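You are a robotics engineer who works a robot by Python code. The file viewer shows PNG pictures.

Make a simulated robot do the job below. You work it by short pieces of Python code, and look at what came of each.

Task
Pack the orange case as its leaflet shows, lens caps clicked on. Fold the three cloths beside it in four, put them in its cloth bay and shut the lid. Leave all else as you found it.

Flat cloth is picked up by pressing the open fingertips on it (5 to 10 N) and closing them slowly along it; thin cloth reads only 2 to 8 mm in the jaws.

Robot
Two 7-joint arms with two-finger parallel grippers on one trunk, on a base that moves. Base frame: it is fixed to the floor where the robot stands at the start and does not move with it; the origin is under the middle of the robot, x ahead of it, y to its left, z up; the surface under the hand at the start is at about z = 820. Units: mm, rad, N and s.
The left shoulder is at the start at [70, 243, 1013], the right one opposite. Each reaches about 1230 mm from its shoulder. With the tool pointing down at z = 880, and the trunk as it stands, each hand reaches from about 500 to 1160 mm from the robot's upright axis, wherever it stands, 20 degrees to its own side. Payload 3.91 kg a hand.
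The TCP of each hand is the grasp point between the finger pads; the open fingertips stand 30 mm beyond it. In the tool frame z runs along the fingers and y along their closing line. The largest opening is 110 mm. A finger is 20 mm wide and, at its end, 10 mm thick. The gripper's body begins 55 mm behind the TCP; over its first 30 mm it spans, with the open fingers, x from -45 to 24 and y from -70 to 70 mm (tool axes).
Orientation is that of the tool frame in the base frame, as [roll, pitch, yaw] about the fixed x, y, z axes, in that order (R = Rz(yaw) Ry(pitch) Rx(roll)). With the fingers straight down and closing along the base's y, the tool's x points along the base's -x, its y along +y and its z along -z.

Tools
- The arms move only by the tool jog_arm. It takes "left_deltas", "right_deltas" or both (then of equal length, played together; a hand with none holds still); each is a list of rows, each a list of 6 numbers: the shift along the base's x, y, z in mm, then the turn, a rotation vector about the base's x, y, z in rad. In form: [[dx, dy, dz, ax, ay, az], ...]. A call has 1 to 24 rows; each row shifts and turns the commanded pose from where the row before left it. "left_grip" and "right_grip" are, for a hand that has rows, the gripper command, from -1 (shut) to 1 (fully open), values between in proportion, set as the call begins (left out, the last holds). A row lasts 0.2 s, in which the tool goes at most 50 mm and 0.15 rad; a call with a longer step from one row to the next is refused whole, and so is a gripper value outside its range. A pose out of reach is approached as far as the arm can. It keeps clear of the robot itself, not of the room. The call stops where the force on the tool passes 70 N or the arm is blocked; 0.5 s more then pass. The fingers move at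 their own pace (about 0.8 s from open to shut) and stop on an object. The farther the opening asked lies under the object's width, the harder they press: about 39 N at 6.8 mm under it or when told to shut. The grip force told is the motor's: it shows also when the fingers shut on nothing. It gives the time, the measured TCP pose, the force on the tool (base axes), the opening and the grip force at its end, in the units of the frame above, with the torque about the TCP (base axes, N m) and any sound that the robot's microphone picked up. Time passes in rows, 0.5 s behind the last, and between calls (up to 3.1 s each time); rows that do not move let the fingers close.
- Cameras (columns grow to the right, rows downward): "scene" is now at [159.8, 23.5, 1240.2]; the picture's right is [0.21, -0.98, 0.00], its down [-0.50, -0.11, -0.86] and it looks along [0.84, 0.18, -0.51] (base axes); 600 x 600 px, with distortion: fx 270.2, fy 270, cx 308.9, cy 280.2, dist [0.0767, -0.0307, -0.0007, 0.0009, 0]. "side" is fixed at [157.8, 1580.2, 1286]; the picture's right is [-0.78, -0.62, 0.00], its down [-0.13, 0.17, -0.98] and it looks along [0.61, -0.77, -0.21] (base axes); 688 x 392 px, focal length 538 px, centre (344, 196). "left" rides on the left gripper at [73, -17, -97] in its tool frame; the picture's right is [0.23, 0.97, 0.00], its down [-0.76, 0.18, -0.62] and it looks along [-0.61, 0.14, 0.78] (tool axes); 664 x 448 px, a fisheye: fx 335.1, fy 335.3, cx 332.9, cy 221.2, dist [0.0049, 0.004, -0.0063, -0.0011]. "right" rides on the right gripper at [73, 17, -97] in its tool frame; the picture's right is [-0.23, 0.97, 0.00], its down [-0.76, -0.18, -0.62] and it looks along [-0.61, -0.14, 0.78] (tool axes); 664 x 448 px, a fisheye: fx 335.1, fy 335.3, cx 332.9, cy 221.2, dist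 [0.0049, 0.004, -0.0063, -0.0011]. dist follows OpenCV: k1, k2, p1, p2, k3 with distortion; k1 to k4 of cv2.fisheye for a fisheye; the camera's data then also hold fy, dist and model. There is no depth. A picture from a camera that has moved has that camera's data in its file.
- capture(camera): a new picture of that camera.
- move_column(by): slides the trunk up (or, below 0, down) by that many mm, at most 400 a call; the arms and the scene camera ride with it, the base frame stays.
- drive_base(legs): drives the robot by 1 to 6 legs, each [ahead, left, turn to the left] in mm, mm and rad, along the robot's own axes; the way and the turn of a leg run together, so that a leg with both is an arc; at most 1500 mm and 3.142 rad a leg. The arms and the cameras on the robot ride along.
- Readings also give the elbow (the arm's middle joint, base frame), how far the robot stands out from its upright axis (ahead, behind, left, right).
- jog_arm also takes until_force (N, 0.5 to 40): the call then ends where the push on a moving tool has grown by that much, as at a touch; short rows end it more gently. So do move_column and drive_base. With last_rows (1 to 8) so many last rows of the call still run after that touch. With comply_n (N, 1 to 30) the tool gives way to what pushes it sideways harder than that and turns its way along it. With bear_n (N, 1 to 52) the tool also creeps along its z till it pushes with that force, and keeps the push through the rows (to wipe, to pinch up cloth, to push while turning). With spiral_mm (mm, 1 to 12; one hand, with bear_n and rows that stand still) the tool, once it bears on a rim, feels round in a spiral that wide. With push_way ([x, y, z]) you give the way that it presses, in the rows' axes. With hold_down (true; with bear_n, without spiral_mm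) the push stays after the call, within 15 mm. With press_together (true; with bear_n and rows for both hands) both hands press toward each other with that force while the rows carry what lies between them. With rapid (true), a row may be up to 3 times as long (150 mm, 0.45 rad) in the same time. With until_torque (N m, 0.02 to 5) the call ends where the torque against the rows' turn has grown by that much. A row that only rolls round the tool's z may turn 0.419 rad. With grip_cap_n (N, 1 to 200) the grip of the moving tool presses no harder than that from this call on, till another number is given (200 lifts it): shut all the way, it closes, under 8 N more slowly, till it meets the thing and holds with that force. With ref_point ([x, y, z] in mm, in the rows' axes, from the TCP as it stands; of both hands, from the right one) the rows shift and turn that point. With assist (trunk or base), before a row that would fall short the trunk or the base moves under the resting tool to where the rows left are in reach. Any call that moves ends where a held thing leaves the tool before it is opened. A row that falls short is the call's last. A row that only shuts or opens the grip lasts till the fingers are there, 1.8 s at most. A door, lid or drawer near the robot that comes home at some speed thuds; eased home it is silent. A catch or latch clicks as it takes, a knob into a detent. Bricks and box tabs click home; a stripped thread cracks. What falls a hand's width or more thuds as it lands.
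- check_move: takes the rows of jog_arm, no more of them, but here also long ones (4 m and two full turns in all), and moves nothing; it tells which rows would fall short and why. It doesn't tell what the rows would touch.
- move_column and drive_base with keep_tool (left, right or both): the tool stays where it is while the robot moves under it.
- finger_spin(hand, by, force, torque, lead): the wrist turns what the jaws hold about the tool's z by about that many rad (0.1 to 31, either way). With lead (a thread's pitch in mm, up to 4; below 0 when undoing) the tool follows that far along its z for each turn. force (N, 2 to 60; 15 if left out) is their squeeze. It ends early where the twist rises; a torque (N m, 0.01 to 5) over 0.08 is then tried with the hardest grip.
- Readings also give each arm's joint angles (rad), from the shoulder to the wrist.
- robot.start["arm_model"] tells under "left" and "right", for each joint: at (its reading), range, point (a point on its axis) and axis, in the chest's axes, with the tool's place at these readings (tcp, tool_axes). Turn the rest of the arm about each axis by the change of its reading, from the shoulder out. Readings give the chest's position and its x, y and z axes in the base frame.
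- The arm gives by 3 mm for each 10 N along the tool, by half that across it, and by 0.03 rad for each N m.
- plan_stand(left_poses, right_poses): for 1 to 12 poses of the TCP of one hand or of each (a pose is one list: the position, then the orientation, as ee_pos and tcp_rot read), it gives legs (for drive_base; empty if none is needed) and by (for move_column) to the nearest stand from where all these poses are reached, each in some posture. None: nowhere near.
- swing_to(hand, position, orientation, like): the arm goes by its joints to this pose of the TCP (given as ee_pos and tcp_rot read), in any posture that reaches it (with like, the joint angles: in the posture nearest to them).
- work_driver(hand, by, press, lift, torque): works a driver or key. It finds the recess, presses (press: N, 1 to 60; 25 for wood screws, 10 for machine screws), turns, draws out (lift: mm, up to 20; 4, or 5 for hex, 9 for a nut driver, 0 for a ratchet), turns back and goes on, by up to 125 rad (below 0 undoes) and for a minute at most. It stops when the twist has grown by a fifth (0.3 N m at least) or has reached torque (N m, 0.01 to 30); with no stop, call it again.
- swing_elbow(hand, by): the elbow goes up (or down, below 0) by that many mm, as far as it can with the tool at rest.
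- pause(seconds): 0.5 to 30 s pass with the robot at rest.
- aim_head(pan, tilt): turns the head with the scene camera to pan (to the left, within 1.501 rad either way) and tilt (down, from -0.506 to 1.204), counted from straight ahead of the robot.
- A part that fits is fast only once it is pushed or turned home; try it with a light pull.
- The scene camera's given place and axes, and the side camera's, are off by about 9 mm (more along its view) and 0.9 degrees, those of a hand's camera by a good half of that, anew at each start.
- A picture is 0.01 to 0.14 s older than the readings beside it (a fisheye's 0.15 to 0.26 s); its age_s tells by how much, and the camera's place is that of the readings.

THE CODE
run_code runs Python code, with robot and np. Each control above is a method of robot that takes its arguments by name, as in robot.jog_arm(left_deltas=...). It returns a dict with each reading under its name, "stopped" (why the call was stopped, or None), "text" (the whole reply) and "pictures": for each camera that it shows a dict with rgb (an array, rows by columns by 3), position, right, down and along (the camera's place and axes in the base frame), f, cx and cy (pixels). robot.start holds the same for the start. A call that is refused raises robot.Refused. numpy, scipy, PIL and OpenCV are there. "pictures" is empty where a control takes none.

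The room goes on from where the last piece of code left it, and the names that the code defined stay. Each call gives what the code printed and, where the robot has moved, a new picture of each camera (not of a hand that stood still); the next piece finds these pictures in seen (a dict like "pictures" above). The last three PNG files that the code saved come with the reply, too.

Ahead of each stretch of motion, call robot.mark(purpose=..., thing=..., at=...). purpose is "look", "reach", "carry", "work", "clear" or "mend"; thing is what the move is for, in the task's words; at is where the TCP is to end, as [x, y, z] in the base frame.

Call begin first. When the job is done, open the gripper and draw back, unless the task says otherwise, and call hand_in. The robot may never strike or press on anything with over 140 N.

Request:
begin()

```text
The code runs in /workdir/runs/start0.
clock: 0.0
left_ee_pos: [626.3, 486.1, 1134.0]
left_tcp_rot: [-3.142, 0.0, 3.142]
left_ft_force: [0.0, 0.0, 0.0]
left_torque: [0.0, 0.0, 0.0]
left_finger_gap: 109.9
left_gripper_force: 0.0
left_joint angles: [2.009, 1.253, -1.464, 1.876, 1.876, -2.016, 0.702]
left_elbow: [253.0, 745.0, 1104.0]
right_ee_pos: [717.8, -178.5, 1169.4]
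right_tcp_rot: [3.141, -0.002, -3.142]
right_ft_force: [0.0, 0.0, 0.0]
right_torque: [0.0, 0.0, 0.0]
right_finger_gap: 109.9
right_gripper_force: 0.0
right_joint angles: [1.843, 0.71, -1.251, 1.735, -1.265, 2.011, -2.016]
right_elbow: [484.0, -569.0, 1141.0]
trunk travel left (down, up): [-458.0, 482.0]
robot x, y, heading: [-1.3, -5.7, -0.001]
stands out: [780.0, 270.0, 830.0, 660.0]
chest position: [8.6, 1.9, 1012.6]
chest axes: [[1.0, 0.0, -0.0085], [0.0, 1.0, -0.0019], [0.0085, 0.0019, 1.0]]
head pan, tilt: [0.209, 0.525]
at 0 s; pictures: scene, right, left, side
```

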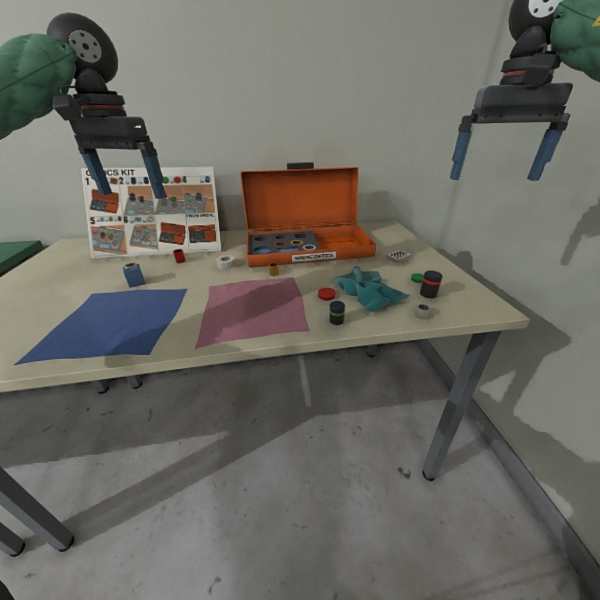

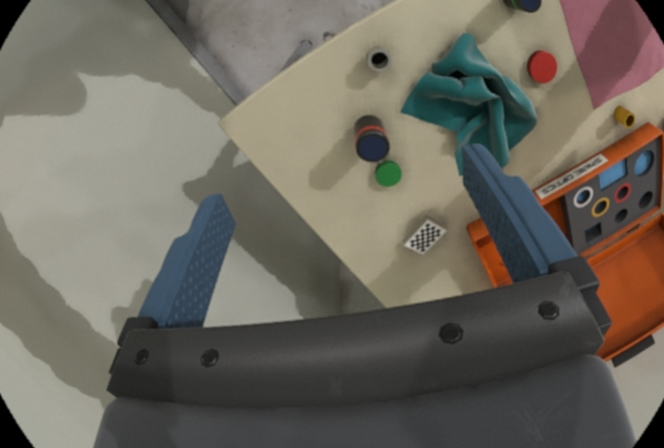

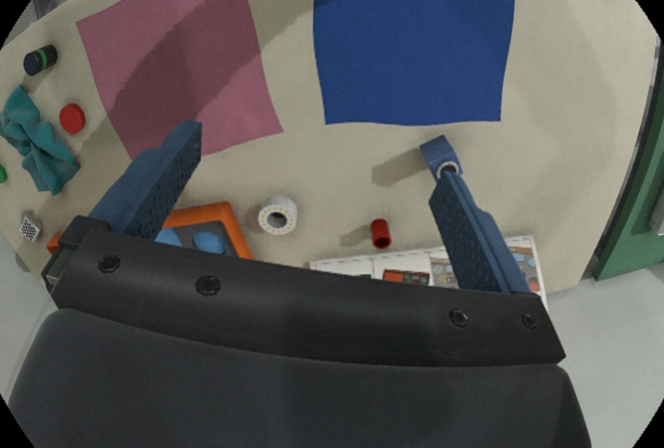

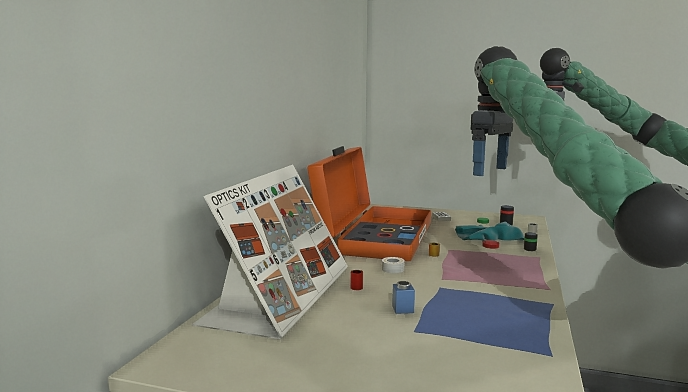

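```python
import cv2, os, json
from PIL import Image
print(robot.start.keys())
P=robot.start['pictures']
for k,v in P.items():
    print(k,{a:b for a,b in v.items() if a!='rgb'})
def crop(p,box,s,name):
    im=Image.fromarray(p['rgb'] if isinstance(p,dict) else p).crop(box)
    im=im.resize((int(im.width*s),int(im.height*s)),Image.BICUBIC)
    im.save(name); return name
crop(P['scene'],(70,155,240,275),7,'a.png')
crop(P['side'],(190,140,560,370),4,'b.png')
crop(P['scene'],(200,150,460,340),5,'c.png')
print(robot.start['arm_model'])
print(os.getcwd(),os.listdir('.'))
```

```text
dict_keys(['stopped', 'text', 'clock', 'left_ee_pos', 'left_tcp_rot', 'left_ft_force', 'left_torque', 'left_finger_gap', 'left_gripper_force', 'left_joint angles', 'left_elbow', 'right_ee_pos', 'right_tcp_rot', 'right_ft_force', 'right_torque', 'right_finger_gap', 'right_gripper_force', 'right_joint angles', 'right_elbow', 'trunk travel left (down, up)', 'robot x, y, heading', 'stands out', 'chest position', 'chest axes', 'head pan, tilt', 'pictures', 'arm_model'])
scene {'position': array([ 159.8,   23.5, 1240.2]), 'right': array([ 2.081e-01, -9.781e-01,  1.000e-04]), 'down': array([-0.4972, -0.1059, -0.8612]), 'along': array([ 0.8423,  0.1792, -0.5083]), 'f': 270.2, 'cx': 308.9, 'cy': 280.2, 'fy': 270.0, 'dist': array([ 0.0767, -0.0307, -0.0007,  0.0009,  0.    ]), 'model': 'radial', 'age_s': 0.084}
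right {'position': array([ 644.7, -162.4, 1267.3]), 'right': array([ 2.268e-01,  9.740e-01, -6.000e-04]), 'down': array([ 0.7623, -0.1772,  0.6226]), 'along': array([ 0.6062, -0.1416, -0.7825]), 'f': 335.1, 'cx': 332.9, 'cy': 221.2, 'fy': 335.3, 'dist': array([ 0.0049,  0.004 , -0.0063, -0.0011]), 'model': 'fisheye', 'age_s': 0.225}
left {'position': array([ 552.8,  469.8, 1230.9]), 'right': array([-2.278e-01,  9.737e-01, -2.000e-04]), 'down': array([0.7619, 0.1784, 0.6226]), 'along': array([ 0.6062,  0.1417, -0.7826]), 'f': 335.1, 'cx': 332.9, 'cy': 221.2, 'fy': 335.3, 'dist': array([ 0.0049,  0.004 , -0.0063, -0.0011]), 'model': 'fisheye', 'age_s': 0.204}
side {'position': array([ 157.8, 1580.2, 1286. ]), 'right': array([-0.7844, -0.6203,  0.    ]), 'down': array([-0.1308,  0.1654, -0.9775]), 'along': array([ 0.6064, -0.7667, -0.2108]), 'f': 538.5, 'cx': 344.0, 'cy': 196.0, 'age_s': 0.084}
{'left': {'at': [2.00975, 1.25227, -1.46416, 1.87675, 1.87675, -2.01516, 0.70075], 'range': [[-1.15192, 2.96706], [-0.40143, 2.56563], [-2.56563, 2.56563], [0.03491, 2.51327], [-2.86234, 2.86234], [-2.00713, 2.00713], [-3.00197, 3.00197]], 'point': [[61.4, 153.9, 1.6], [61.4, 240.6, 1.7], [107.1, 394.6, 24.0], [243.9, 742.4, 94.7], [372.0, 679.3, 175.3], [603.8, 481.1, 324.4], [604.7, 481.3, 269.4]], 'axis': [[0.0, -1.0, -0.0019], [-0.4327, -0.0017, 0.9016], [-0.2823, -0.9495, -0.1373], [0.5214, -0.0317, -0.8528], [-0.6829, 0.5838, -0.4392], [-0.645, -0.7641, -0.0127], [-0.0162, -0.003, 0.9999]], 'slides': [False, False, False, False, False, False, False], 'tcp': [606.9, 481.7, 134.4], 'tool_axes': [[-0.9999, 0.0004, -0.0162], [0.0004, 1.0, 0.003], [0.0162, 0.003, -0.9999]]}, 'right': {'at': [1.84272, 0.71105, -1.25053, 1.73451, -1.26571, 2.01114, -2.01533], 'range': [[-1.15192, 2.96706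], [-0.40143, 2.56563], [-2.56563, 2.56563], [0.03491, 2.51327], [-2.86234, 2.86234], [-2.00713, 2.00713], [-3.00197, 3.00197]], 'point': [[61.4, -157.8, 1.0], [61.4, -244.4, 0.8], [179.5, -350.4, 34.6], [474.0, -570.9, 131.2], [564.9, -460.3, 211.1], [694.8, -183.6, 358.8], [695.6, -183.4, 303.8]], 'axis': [[0.0, -1.0, -0.0019], [0.2767, 0.0018, -0.961], [0.7281, -0.653, 0.2084], [-0.4601, -0.2402, 0.8548], [0.3827, 0.8151, 0.435], [-0.9024, 0.4307, -0.0132], [0.0161, 0.003, -0.9999]], 'slides': [False, False, False, False, False, False, False], 'tcp': [697.8, -183.0, 168.8], 'tool_axes': [[-0.9999, 0.0008, -0.0161], [0.0007, 1.0, 0.0031], [0.0161, 0.003, -0.9999]]}}
/workdir/runs/start0 ['now.json', '.link', '.new', 'a.png', '.mark', 'c.png', '.shown', 'printed.txt', 'pics', 'b.png']
at 0 s; pictures: a.png, b.png, c.png
```

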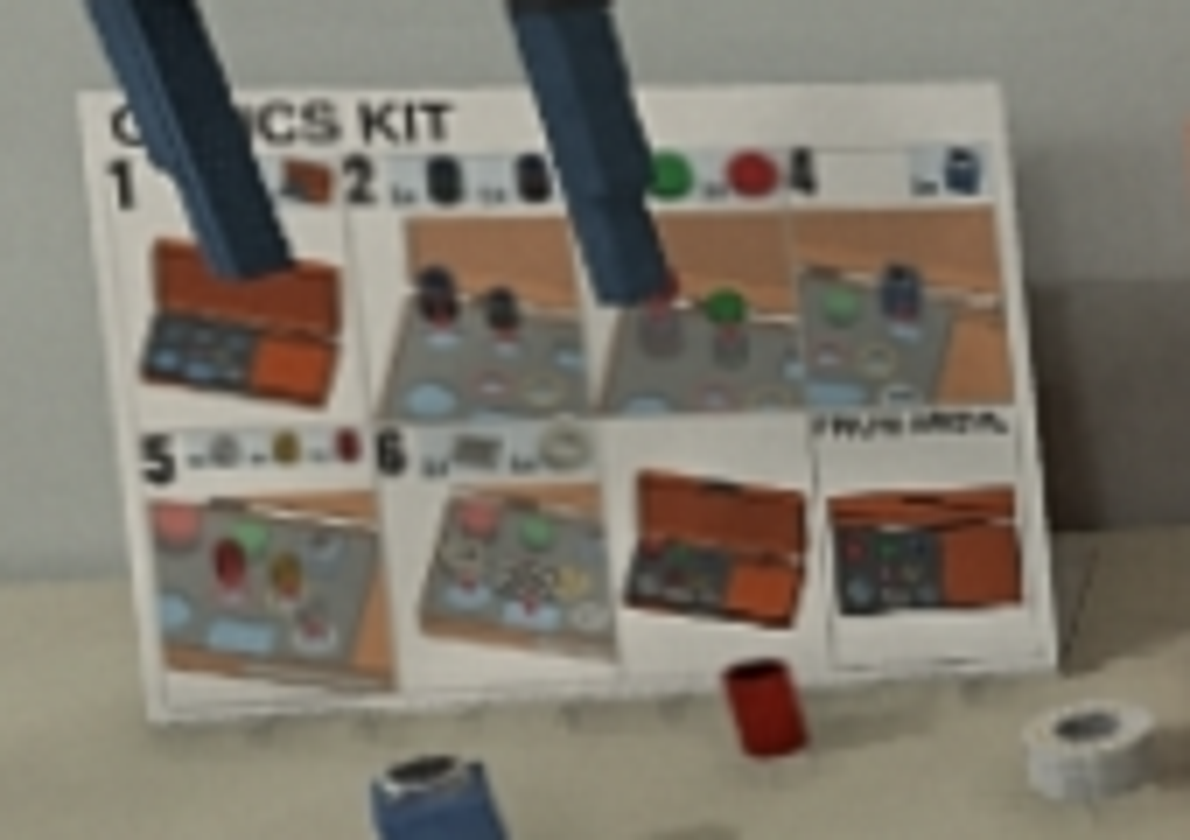

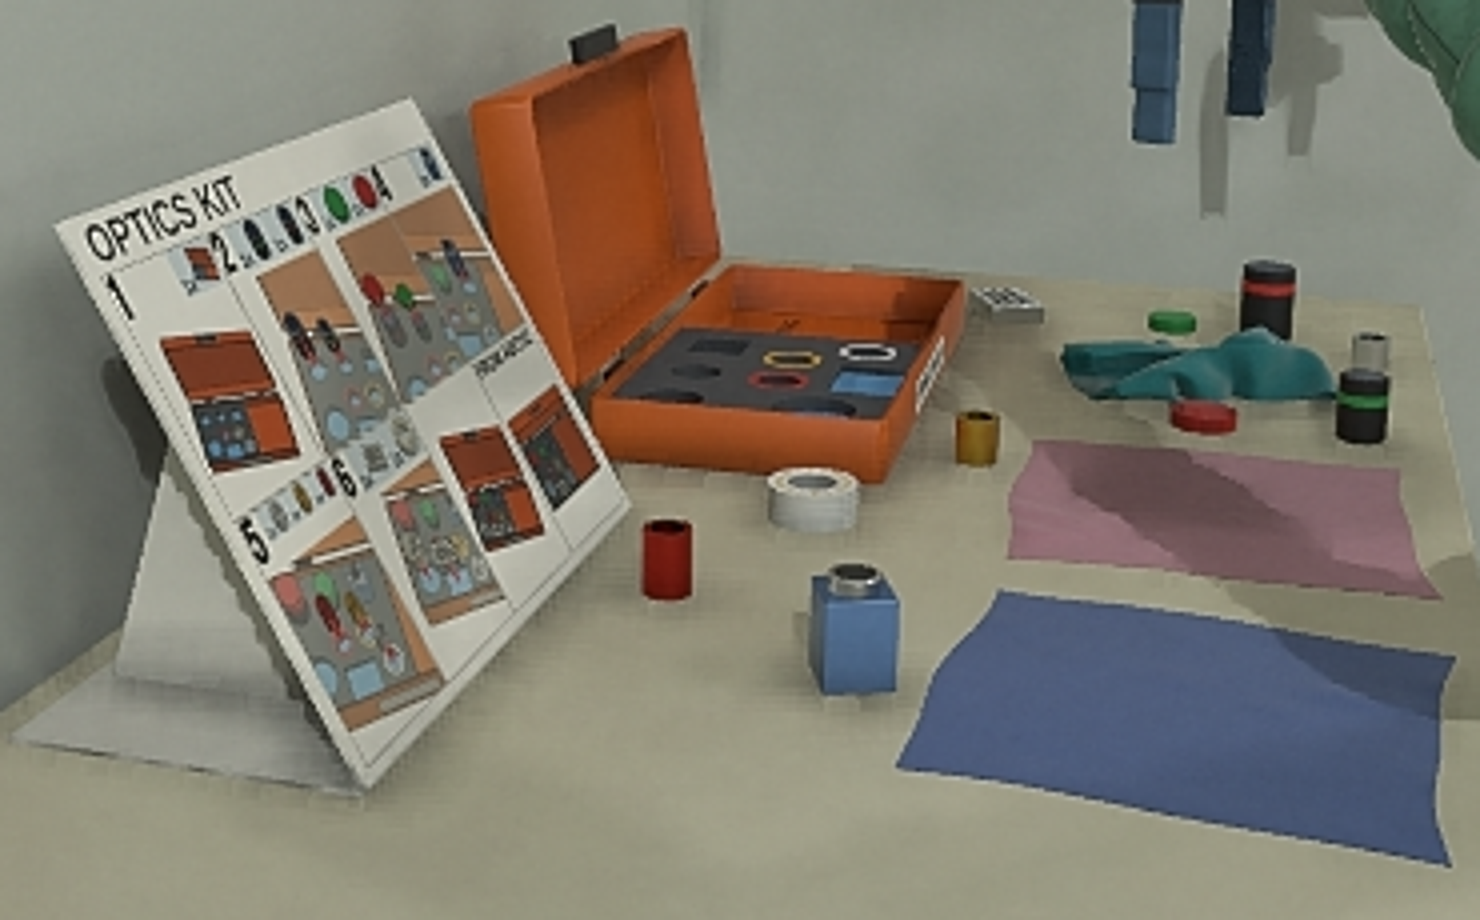

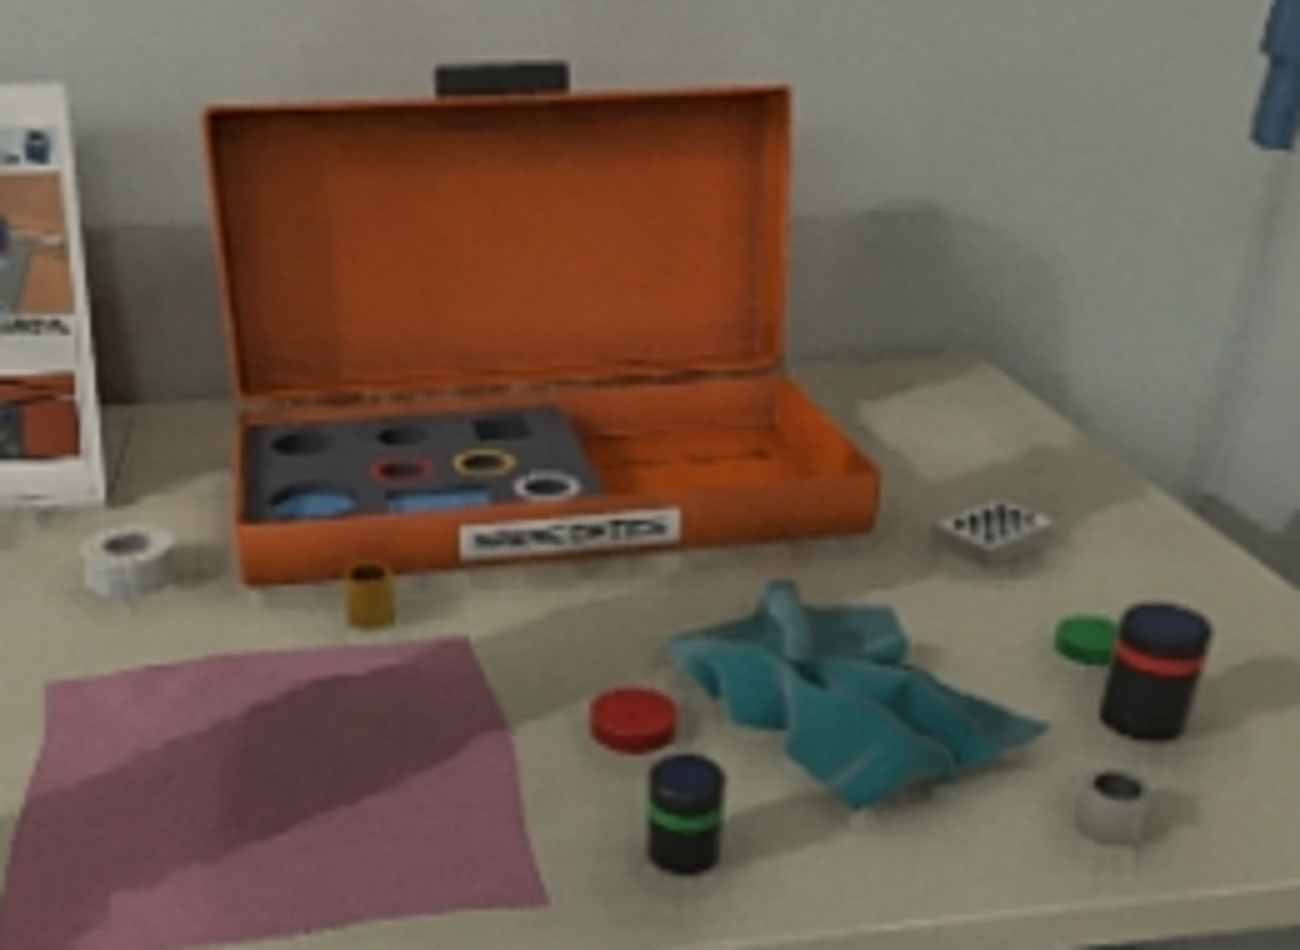

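```python
import time
from scipy.spatial.transform import Rotation as Rot
def camR(p): return np.array([p['right'],p['down'],p['along']],float)
def proj(p,X):
    X=np.asarray(X,float); sh=X.shape[:-1]
    c=(X.reshape(-1,3)-p['position'])@camR(p).T
    fx=p['f'];fy=p.get('fy',fx); m=p.get('model')
    if m=='fisheye':
        r=np.hypot(c[:,0],c[:,1]); th=np.arctan2(r,c[:,2]); k=p['dist']
        td=th*(1+k[0]*th**2+k[1]*th**4+k[2]*th**6+k[3]*th**8)
        x=c[:,0]/np.maximum(r,1e-9)*td; y=c[:,1]/np.maximum(r,1e-9)*td
        bad=th>1.4
    else:
        x=c[:,0]/c[:,2];y=c[:,1]/c[:,2]; bad=c[:,2]<=0
        if m=='radial':
            k1,k2,p1,p2,k3=p['dist']; r2=x*x+y*y; bad=bad|(r2>2.8)
            g=1+k1*r2+k2*r2**2+k3*r2**3
            x,y=x*g+2*p1*x*y+p2*(r2+2*x*x), y*g+p1*(r2+2*y*y)+2*p2*x*y
    uv=np.stack([fx*x+p['cx'],fy*y+p['cy']],-1); uv[bad]=-1000
    return uv.reshape(sh+(2,))
def ray(p,uv):
    uv=np.asarray(uv,float).reshape(-1,2)
    fx=p['f'];fy=p.get('fy',fx); m=p.get('model')
    x=(uv[:,0]-p['cx'])/fx;y=(uv[:,1]-p['cy'])/fy
    if m=='fisheye':
        td=np.hypot(x,y); th=td.copy(); k=p['dist']
        for i in range(30): th=td/(1+k[0]*th**2+k[1]*th**4+k[2]*th**6+k[3]*th**8)
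        s=np.sin(th)/np.maximum(td,1e-9); c=np.stack([x*s,y*s,np.cos(th)],-1)
    else:
        if m=='radial':
            k1,k2,p1,p2,k3=p['dist']; x0,y0=x.copy(),y.copy()
            for i in range(30):
                r2=x*x+y*y; g=1+k1*r2+k2*r2**2+k3*r2**3
                x,y=(x0-2*p1*x*y-p2*(r2+2*x*x))/g,(y0-p1*(r2+2*y*y)-2*p2*x*y)/g
        c=np.stack([x,y,np.ones_like(x)],-1)
    d=c@camR(p); return d/np.linalg.norm(d,axis=1,keepdims=True)
def onz(p,uv,z):
    d=ray(p,uv); t=(z-p['position'][2])/d[:,2]
    r=p['position']+d*t[:,None]
    return r[0] if len(r)==1 else r
def tri(obs):
    A=np.zeros((3,3));b=np.zeros(3)
    for p,uv in obs:
        d=ray(p,uv)[0];M=np.eye(3)-np.outer(d,d);A+=M;b+=M@p['position']
    X=np.linalg.solve(A,b)
    return X,[np.round(proj(p,X)-uv,1) for p,uv in obs]
def ortho(p,xr,yr,z,s=1.0,name=None,grid=50):
    # picture up = +x, left = +y
    xs=np.arange(xr[1],xr[0],-1/s); ys=np.arange(yr[1],yr[0],-1/s)
    X=np.stack(list(np.meshgrid(xs,ys,indexing='ij'))+[np.full((len(xs),len(ys)),z)],-1)
    uv=proj(p,X).astype(np.float32)
    im=cv2.remap(np.ascontiguousarray(p['rgb']),uv[...,0],uv[...,1],cv2.INTER_CUBIC)
    if grid:
        ov=im.copy()
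        for x in np.arange(np.ceil(xr[0]/grid)*grid,xr[1],grid):
            r=int(round((xr[1]-x)*s)); cv2.line(ov,(0,r),(im.shape[1],r),(255,255,0),1)
        for y in np.arange(np.ceil(yr[0]/grid)*grid,yr[1],grid):
            c=int(round((yr[1]-y)*s)); cv2.line(ov,(c,0),(c,im.shape[0]),(255,255,0),1)
        im=cv2.addWeighted(im,0.75,ov,0.25,0)
        for x in np.arange(np.ceil(xr[0]/grid)*grid,xr[1],grid):
            r=int(round((xr[1]-x)*s)); cv2.putText(im,str(int(x)),(2,r-2),0,0.4,(255,255,255),1)
        for y in np.arange(np.ceil(yr[0]/grid)*grid,yr[1],grid):
            c=int(round((yr[1]-y)*s)); cv2.putText(im,str(int(y)),(c+2,12),0,0.4,(255,255,255),1)
    if name: Image.fromarray(im).save(name)
    return im
ortho(P['scene'],(480,1200),(-350,900),820,1.1,'a.png')
ortho(P['left'],(480,1200),(-350,900),820,1.1,'b.png')
ortho(P['right'],(480,1200),(-350,900),820,1.1,'c.png')
```

```text
at 0 s; pictures: a.png, b.png, c.png
```

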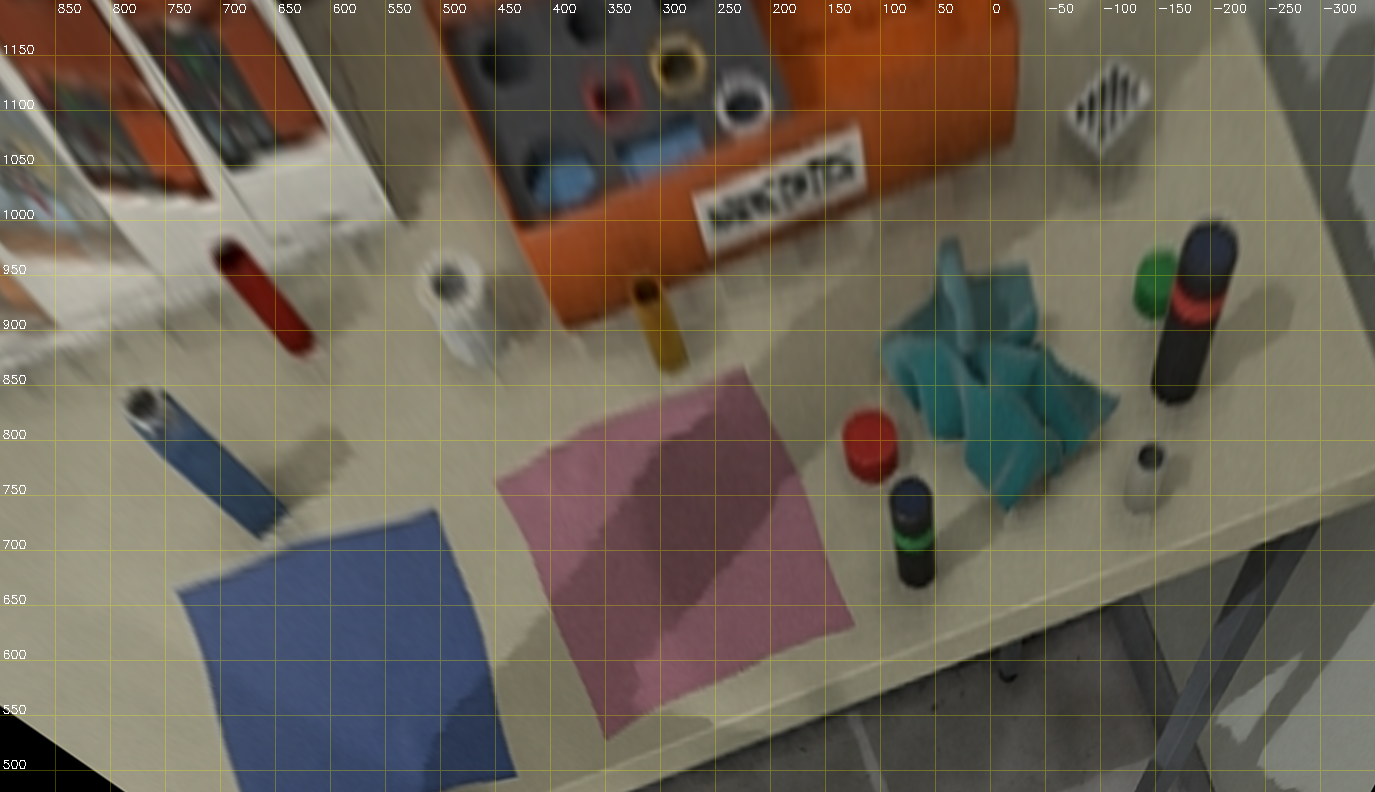

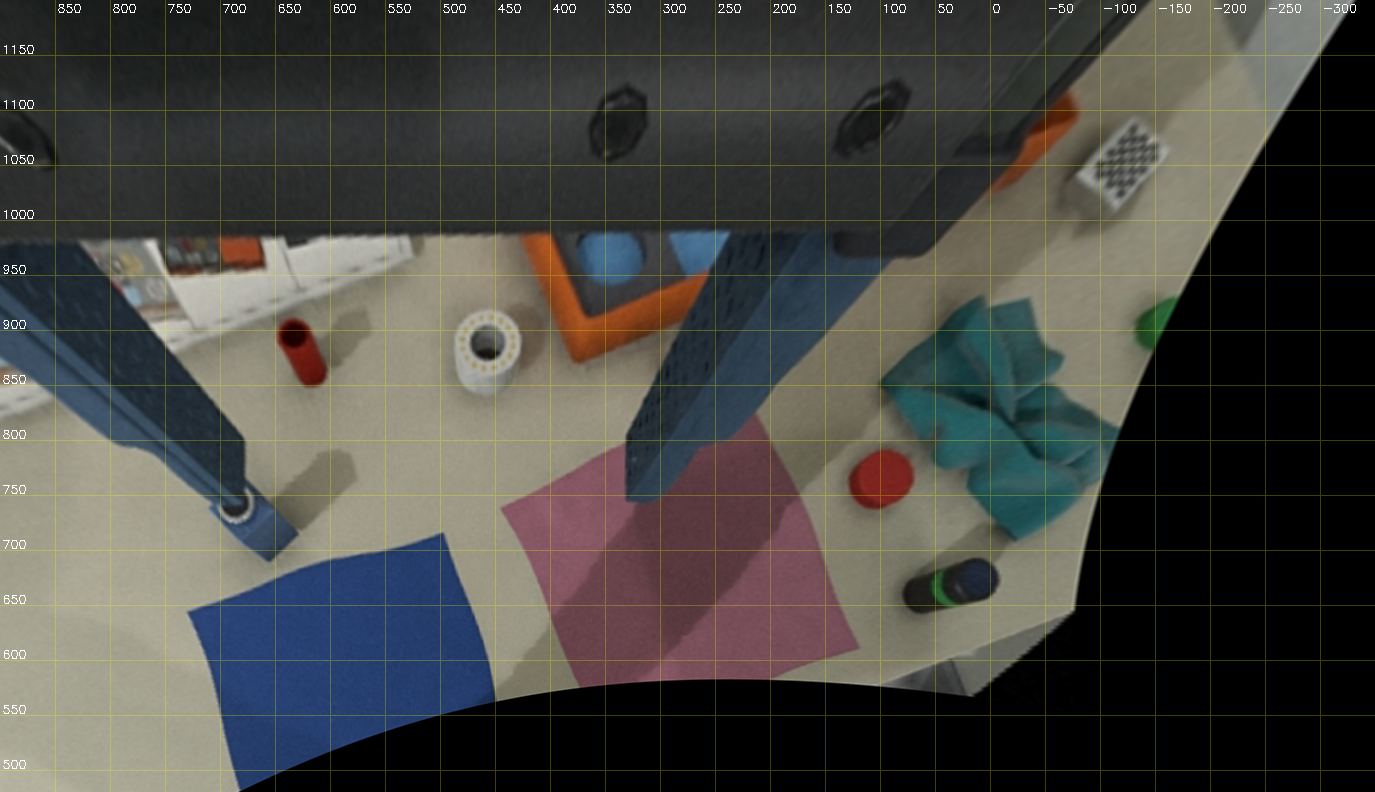

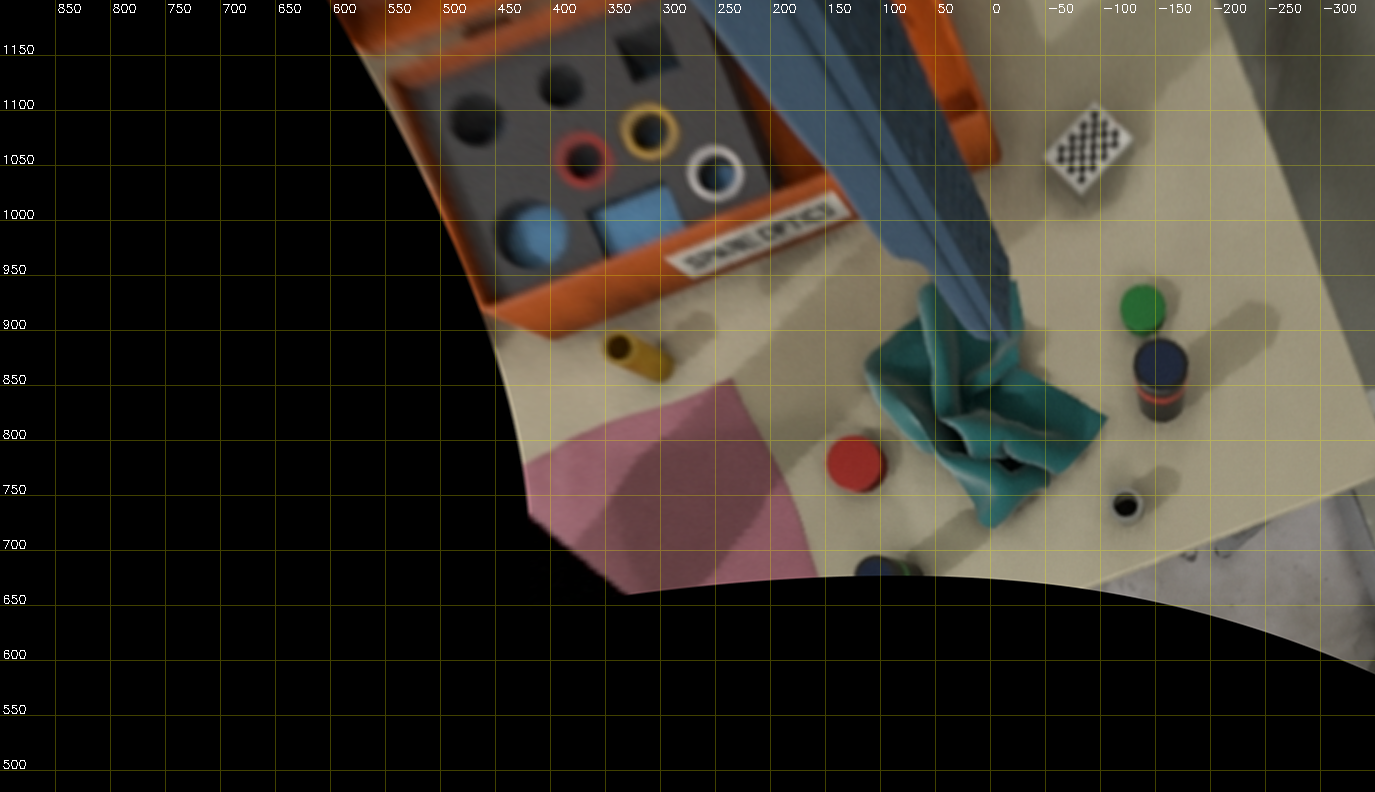

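```python
def zoom(p,box,s,name=None,step=10,pts=None,curves=None,gamma=1.0,gain=1.0):
    rgb=p['rgb'] if isinstance(p,dict) else p
    x0,y0,x1,y1=box
    # output pixel (i,j) <-> source pixel centre coords (x0+i/s, y0+j/s)
    W=int((x1-x0)*s);H=int((y1-y0)*s)
    M=np.array([[1/s,0,x0],[0,1/s,y0]],float)
    im=cv2.warpAffine(np.ascontiguousarray(rgb),M,(W,H),flags=cv2.INTER_CUBIC|cv2.WARP_INVERSE_MAP)
    if gamma!=1 or gain!=1: im=np.clip(255*gain*(im/255.)**gamma,0,255).astype(np.uint8)
    if step:
        for x in range(int(np.ceil(x0/step)*step),int(x1),step):
            c=int(round((x-x0)*s)); cv2.line(im,(c,0),(c,6),(255,255,0),1)
            if x%(2*step)==0: cv2.putText(im,str(x),(c-10,18),0,0.38,(255,255,0),1)
        for y in range(int(np.ceil(y0/step)*step),int(y1),step):
            r=int(round((y-y0)*s)); cv2.line(im,(0,r),(6,r),(255,255,0),1)
            if y%(2*step)==0: cv2.putText(im,str(y),(8,r+4),0,0.38,(255,255,0),1)
    if pts is not None:
        for q in np.asarray(pts).reshape(-1,2):
            cv2.drawMarker(im,(int(round((q[0]-x0)*s)),int(round((q[1]-y0)*s))),(0,255,255),cv2.MARKER_CROSS,9,1)
    if curves is not None:
        for cu in curves:
            q=np.round((np.asarray(cu)-[x0,y0])*s*8).astype(np.int32)
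            cv2.polylines(im,[q],True,(0,255,0),1,cv2.LINE_AA,3)
    if name: Image.fromarray(im).save(name)
    return im
zoom(P['scene'],(0,220,300,400),5,'a.png')
zoom(P['scene'],(230,150,540,350),5,'b.png')
zoom(P['side'],(280,130,590,380),4,'c.png')
```

```text
at 0 s; pictures: a.png, b.png, c.png
```

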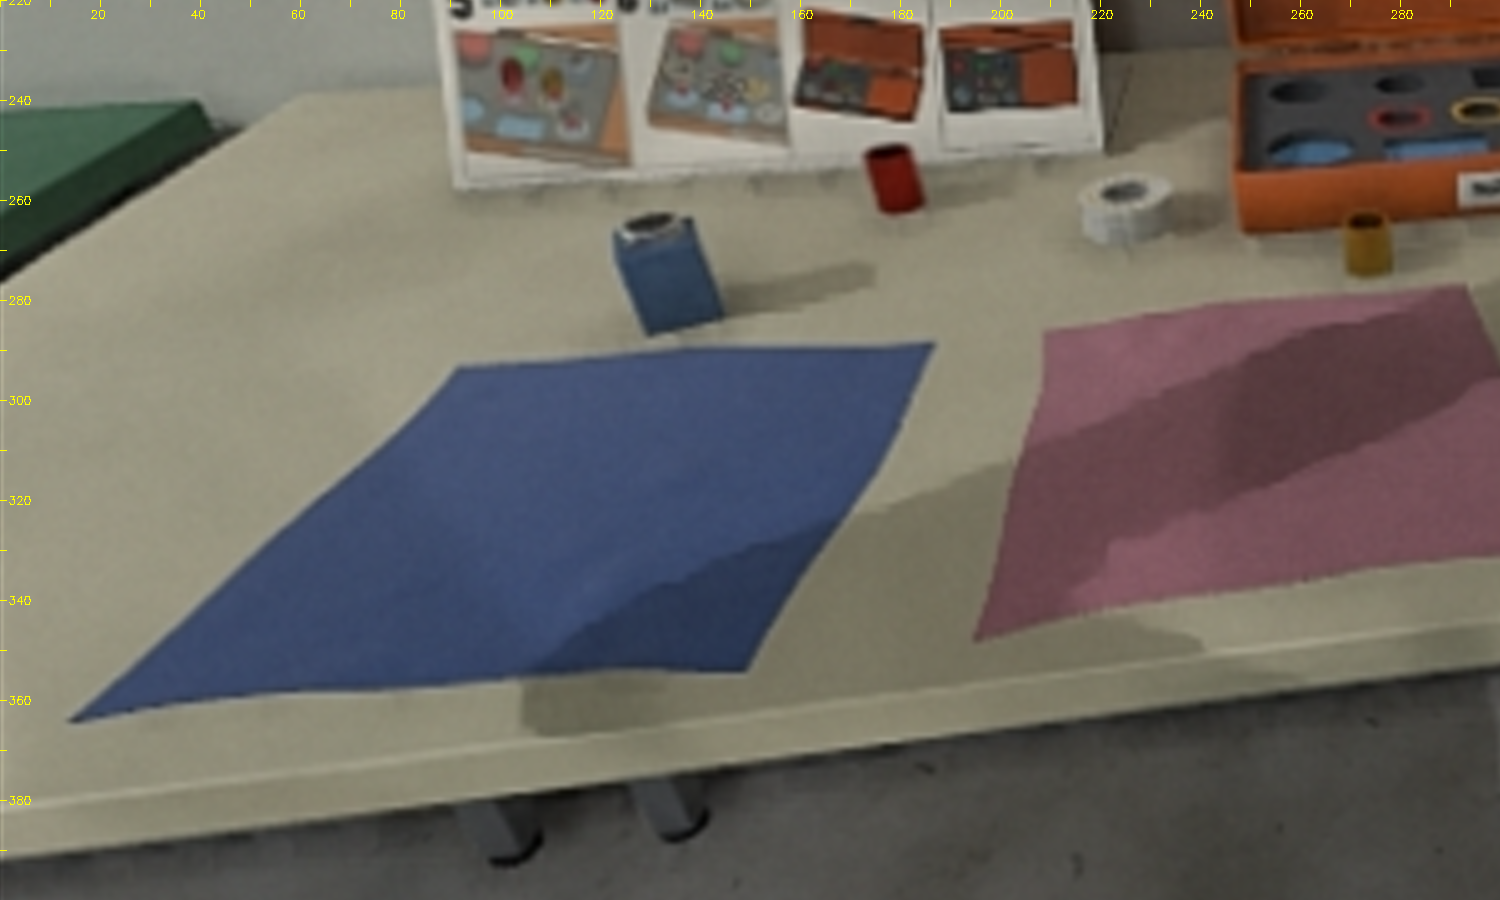

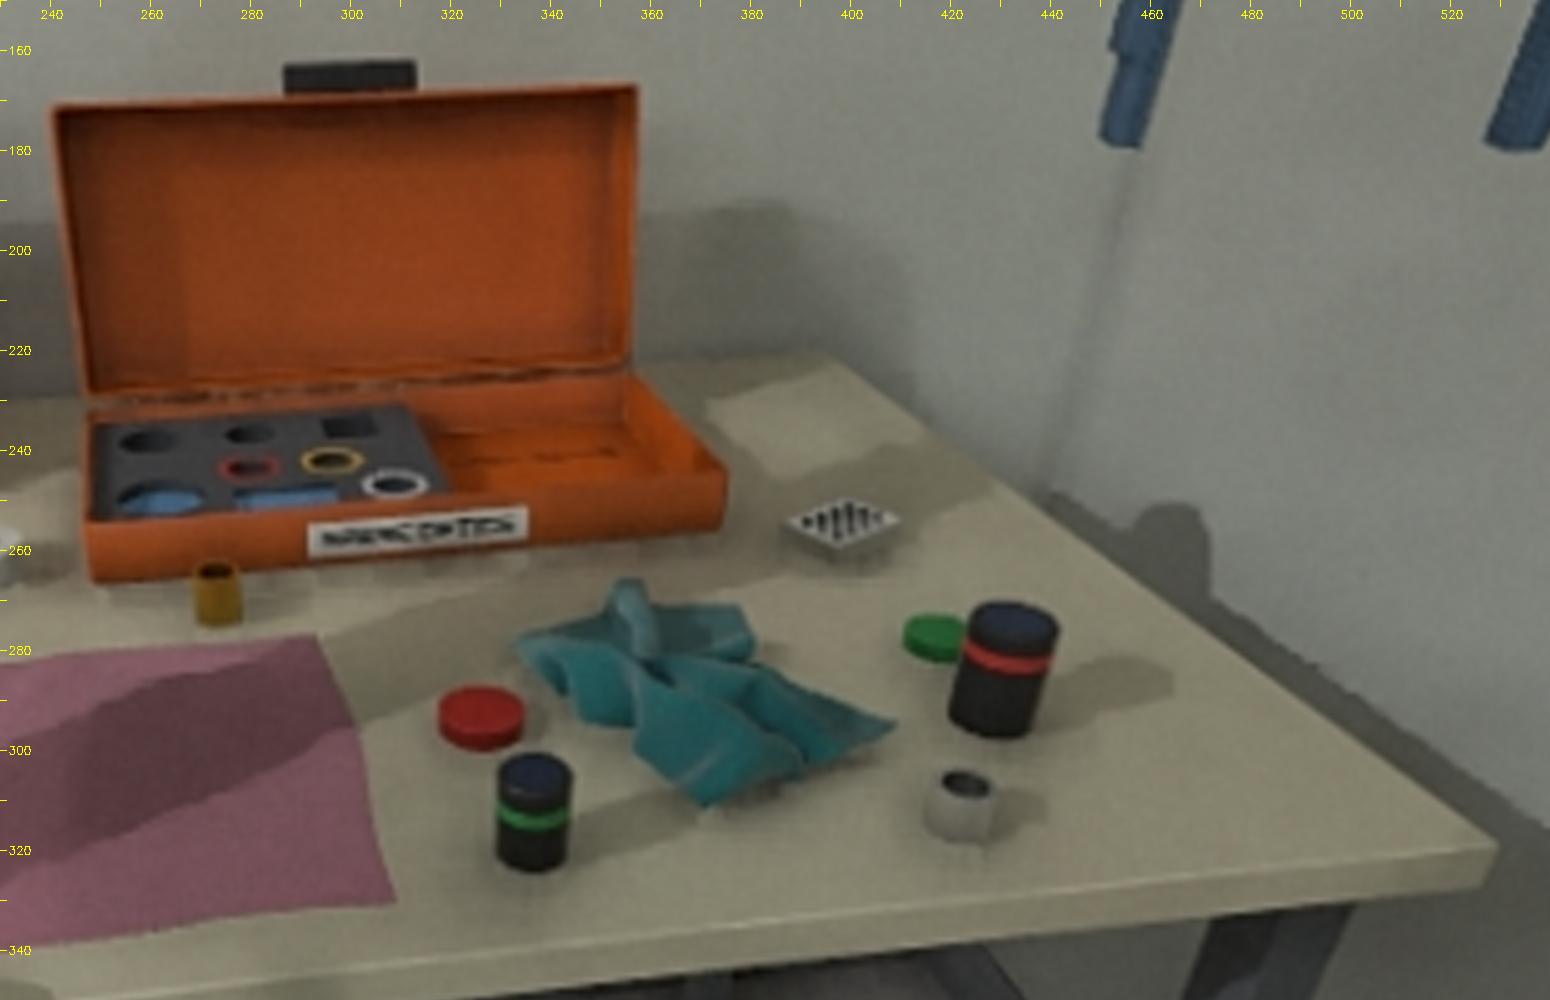

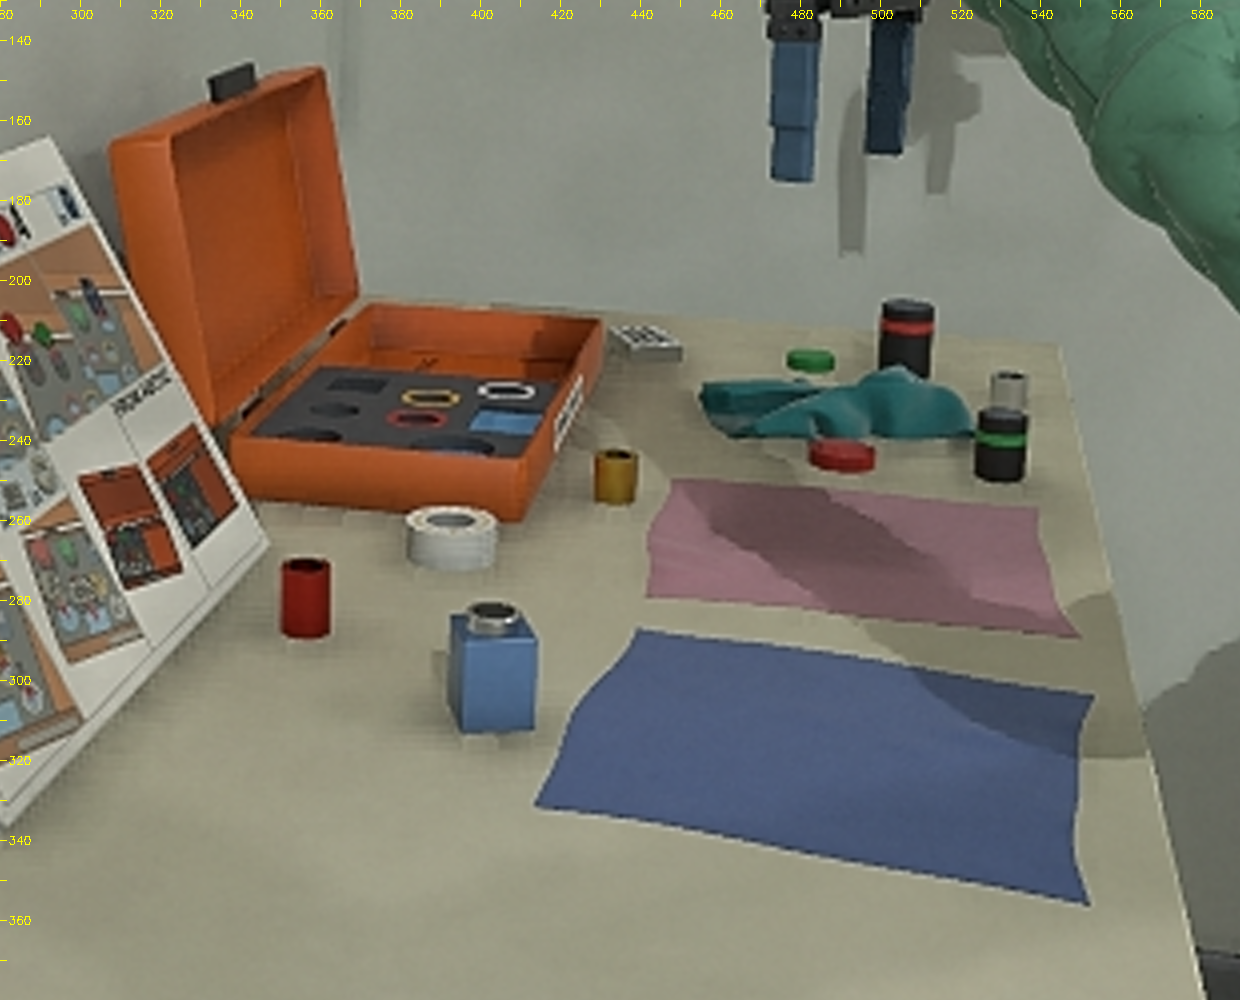

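```python
zoom(P['right'],(340,0,664,300),4,'a.png')
zoom(P['left'],(0,0,330,280),4,'b.png')
zoom(P['left'],(300,0,664,300),4,'c.png')
```

```text
at 0 s; pictures: a.png, b.png, c.png
```

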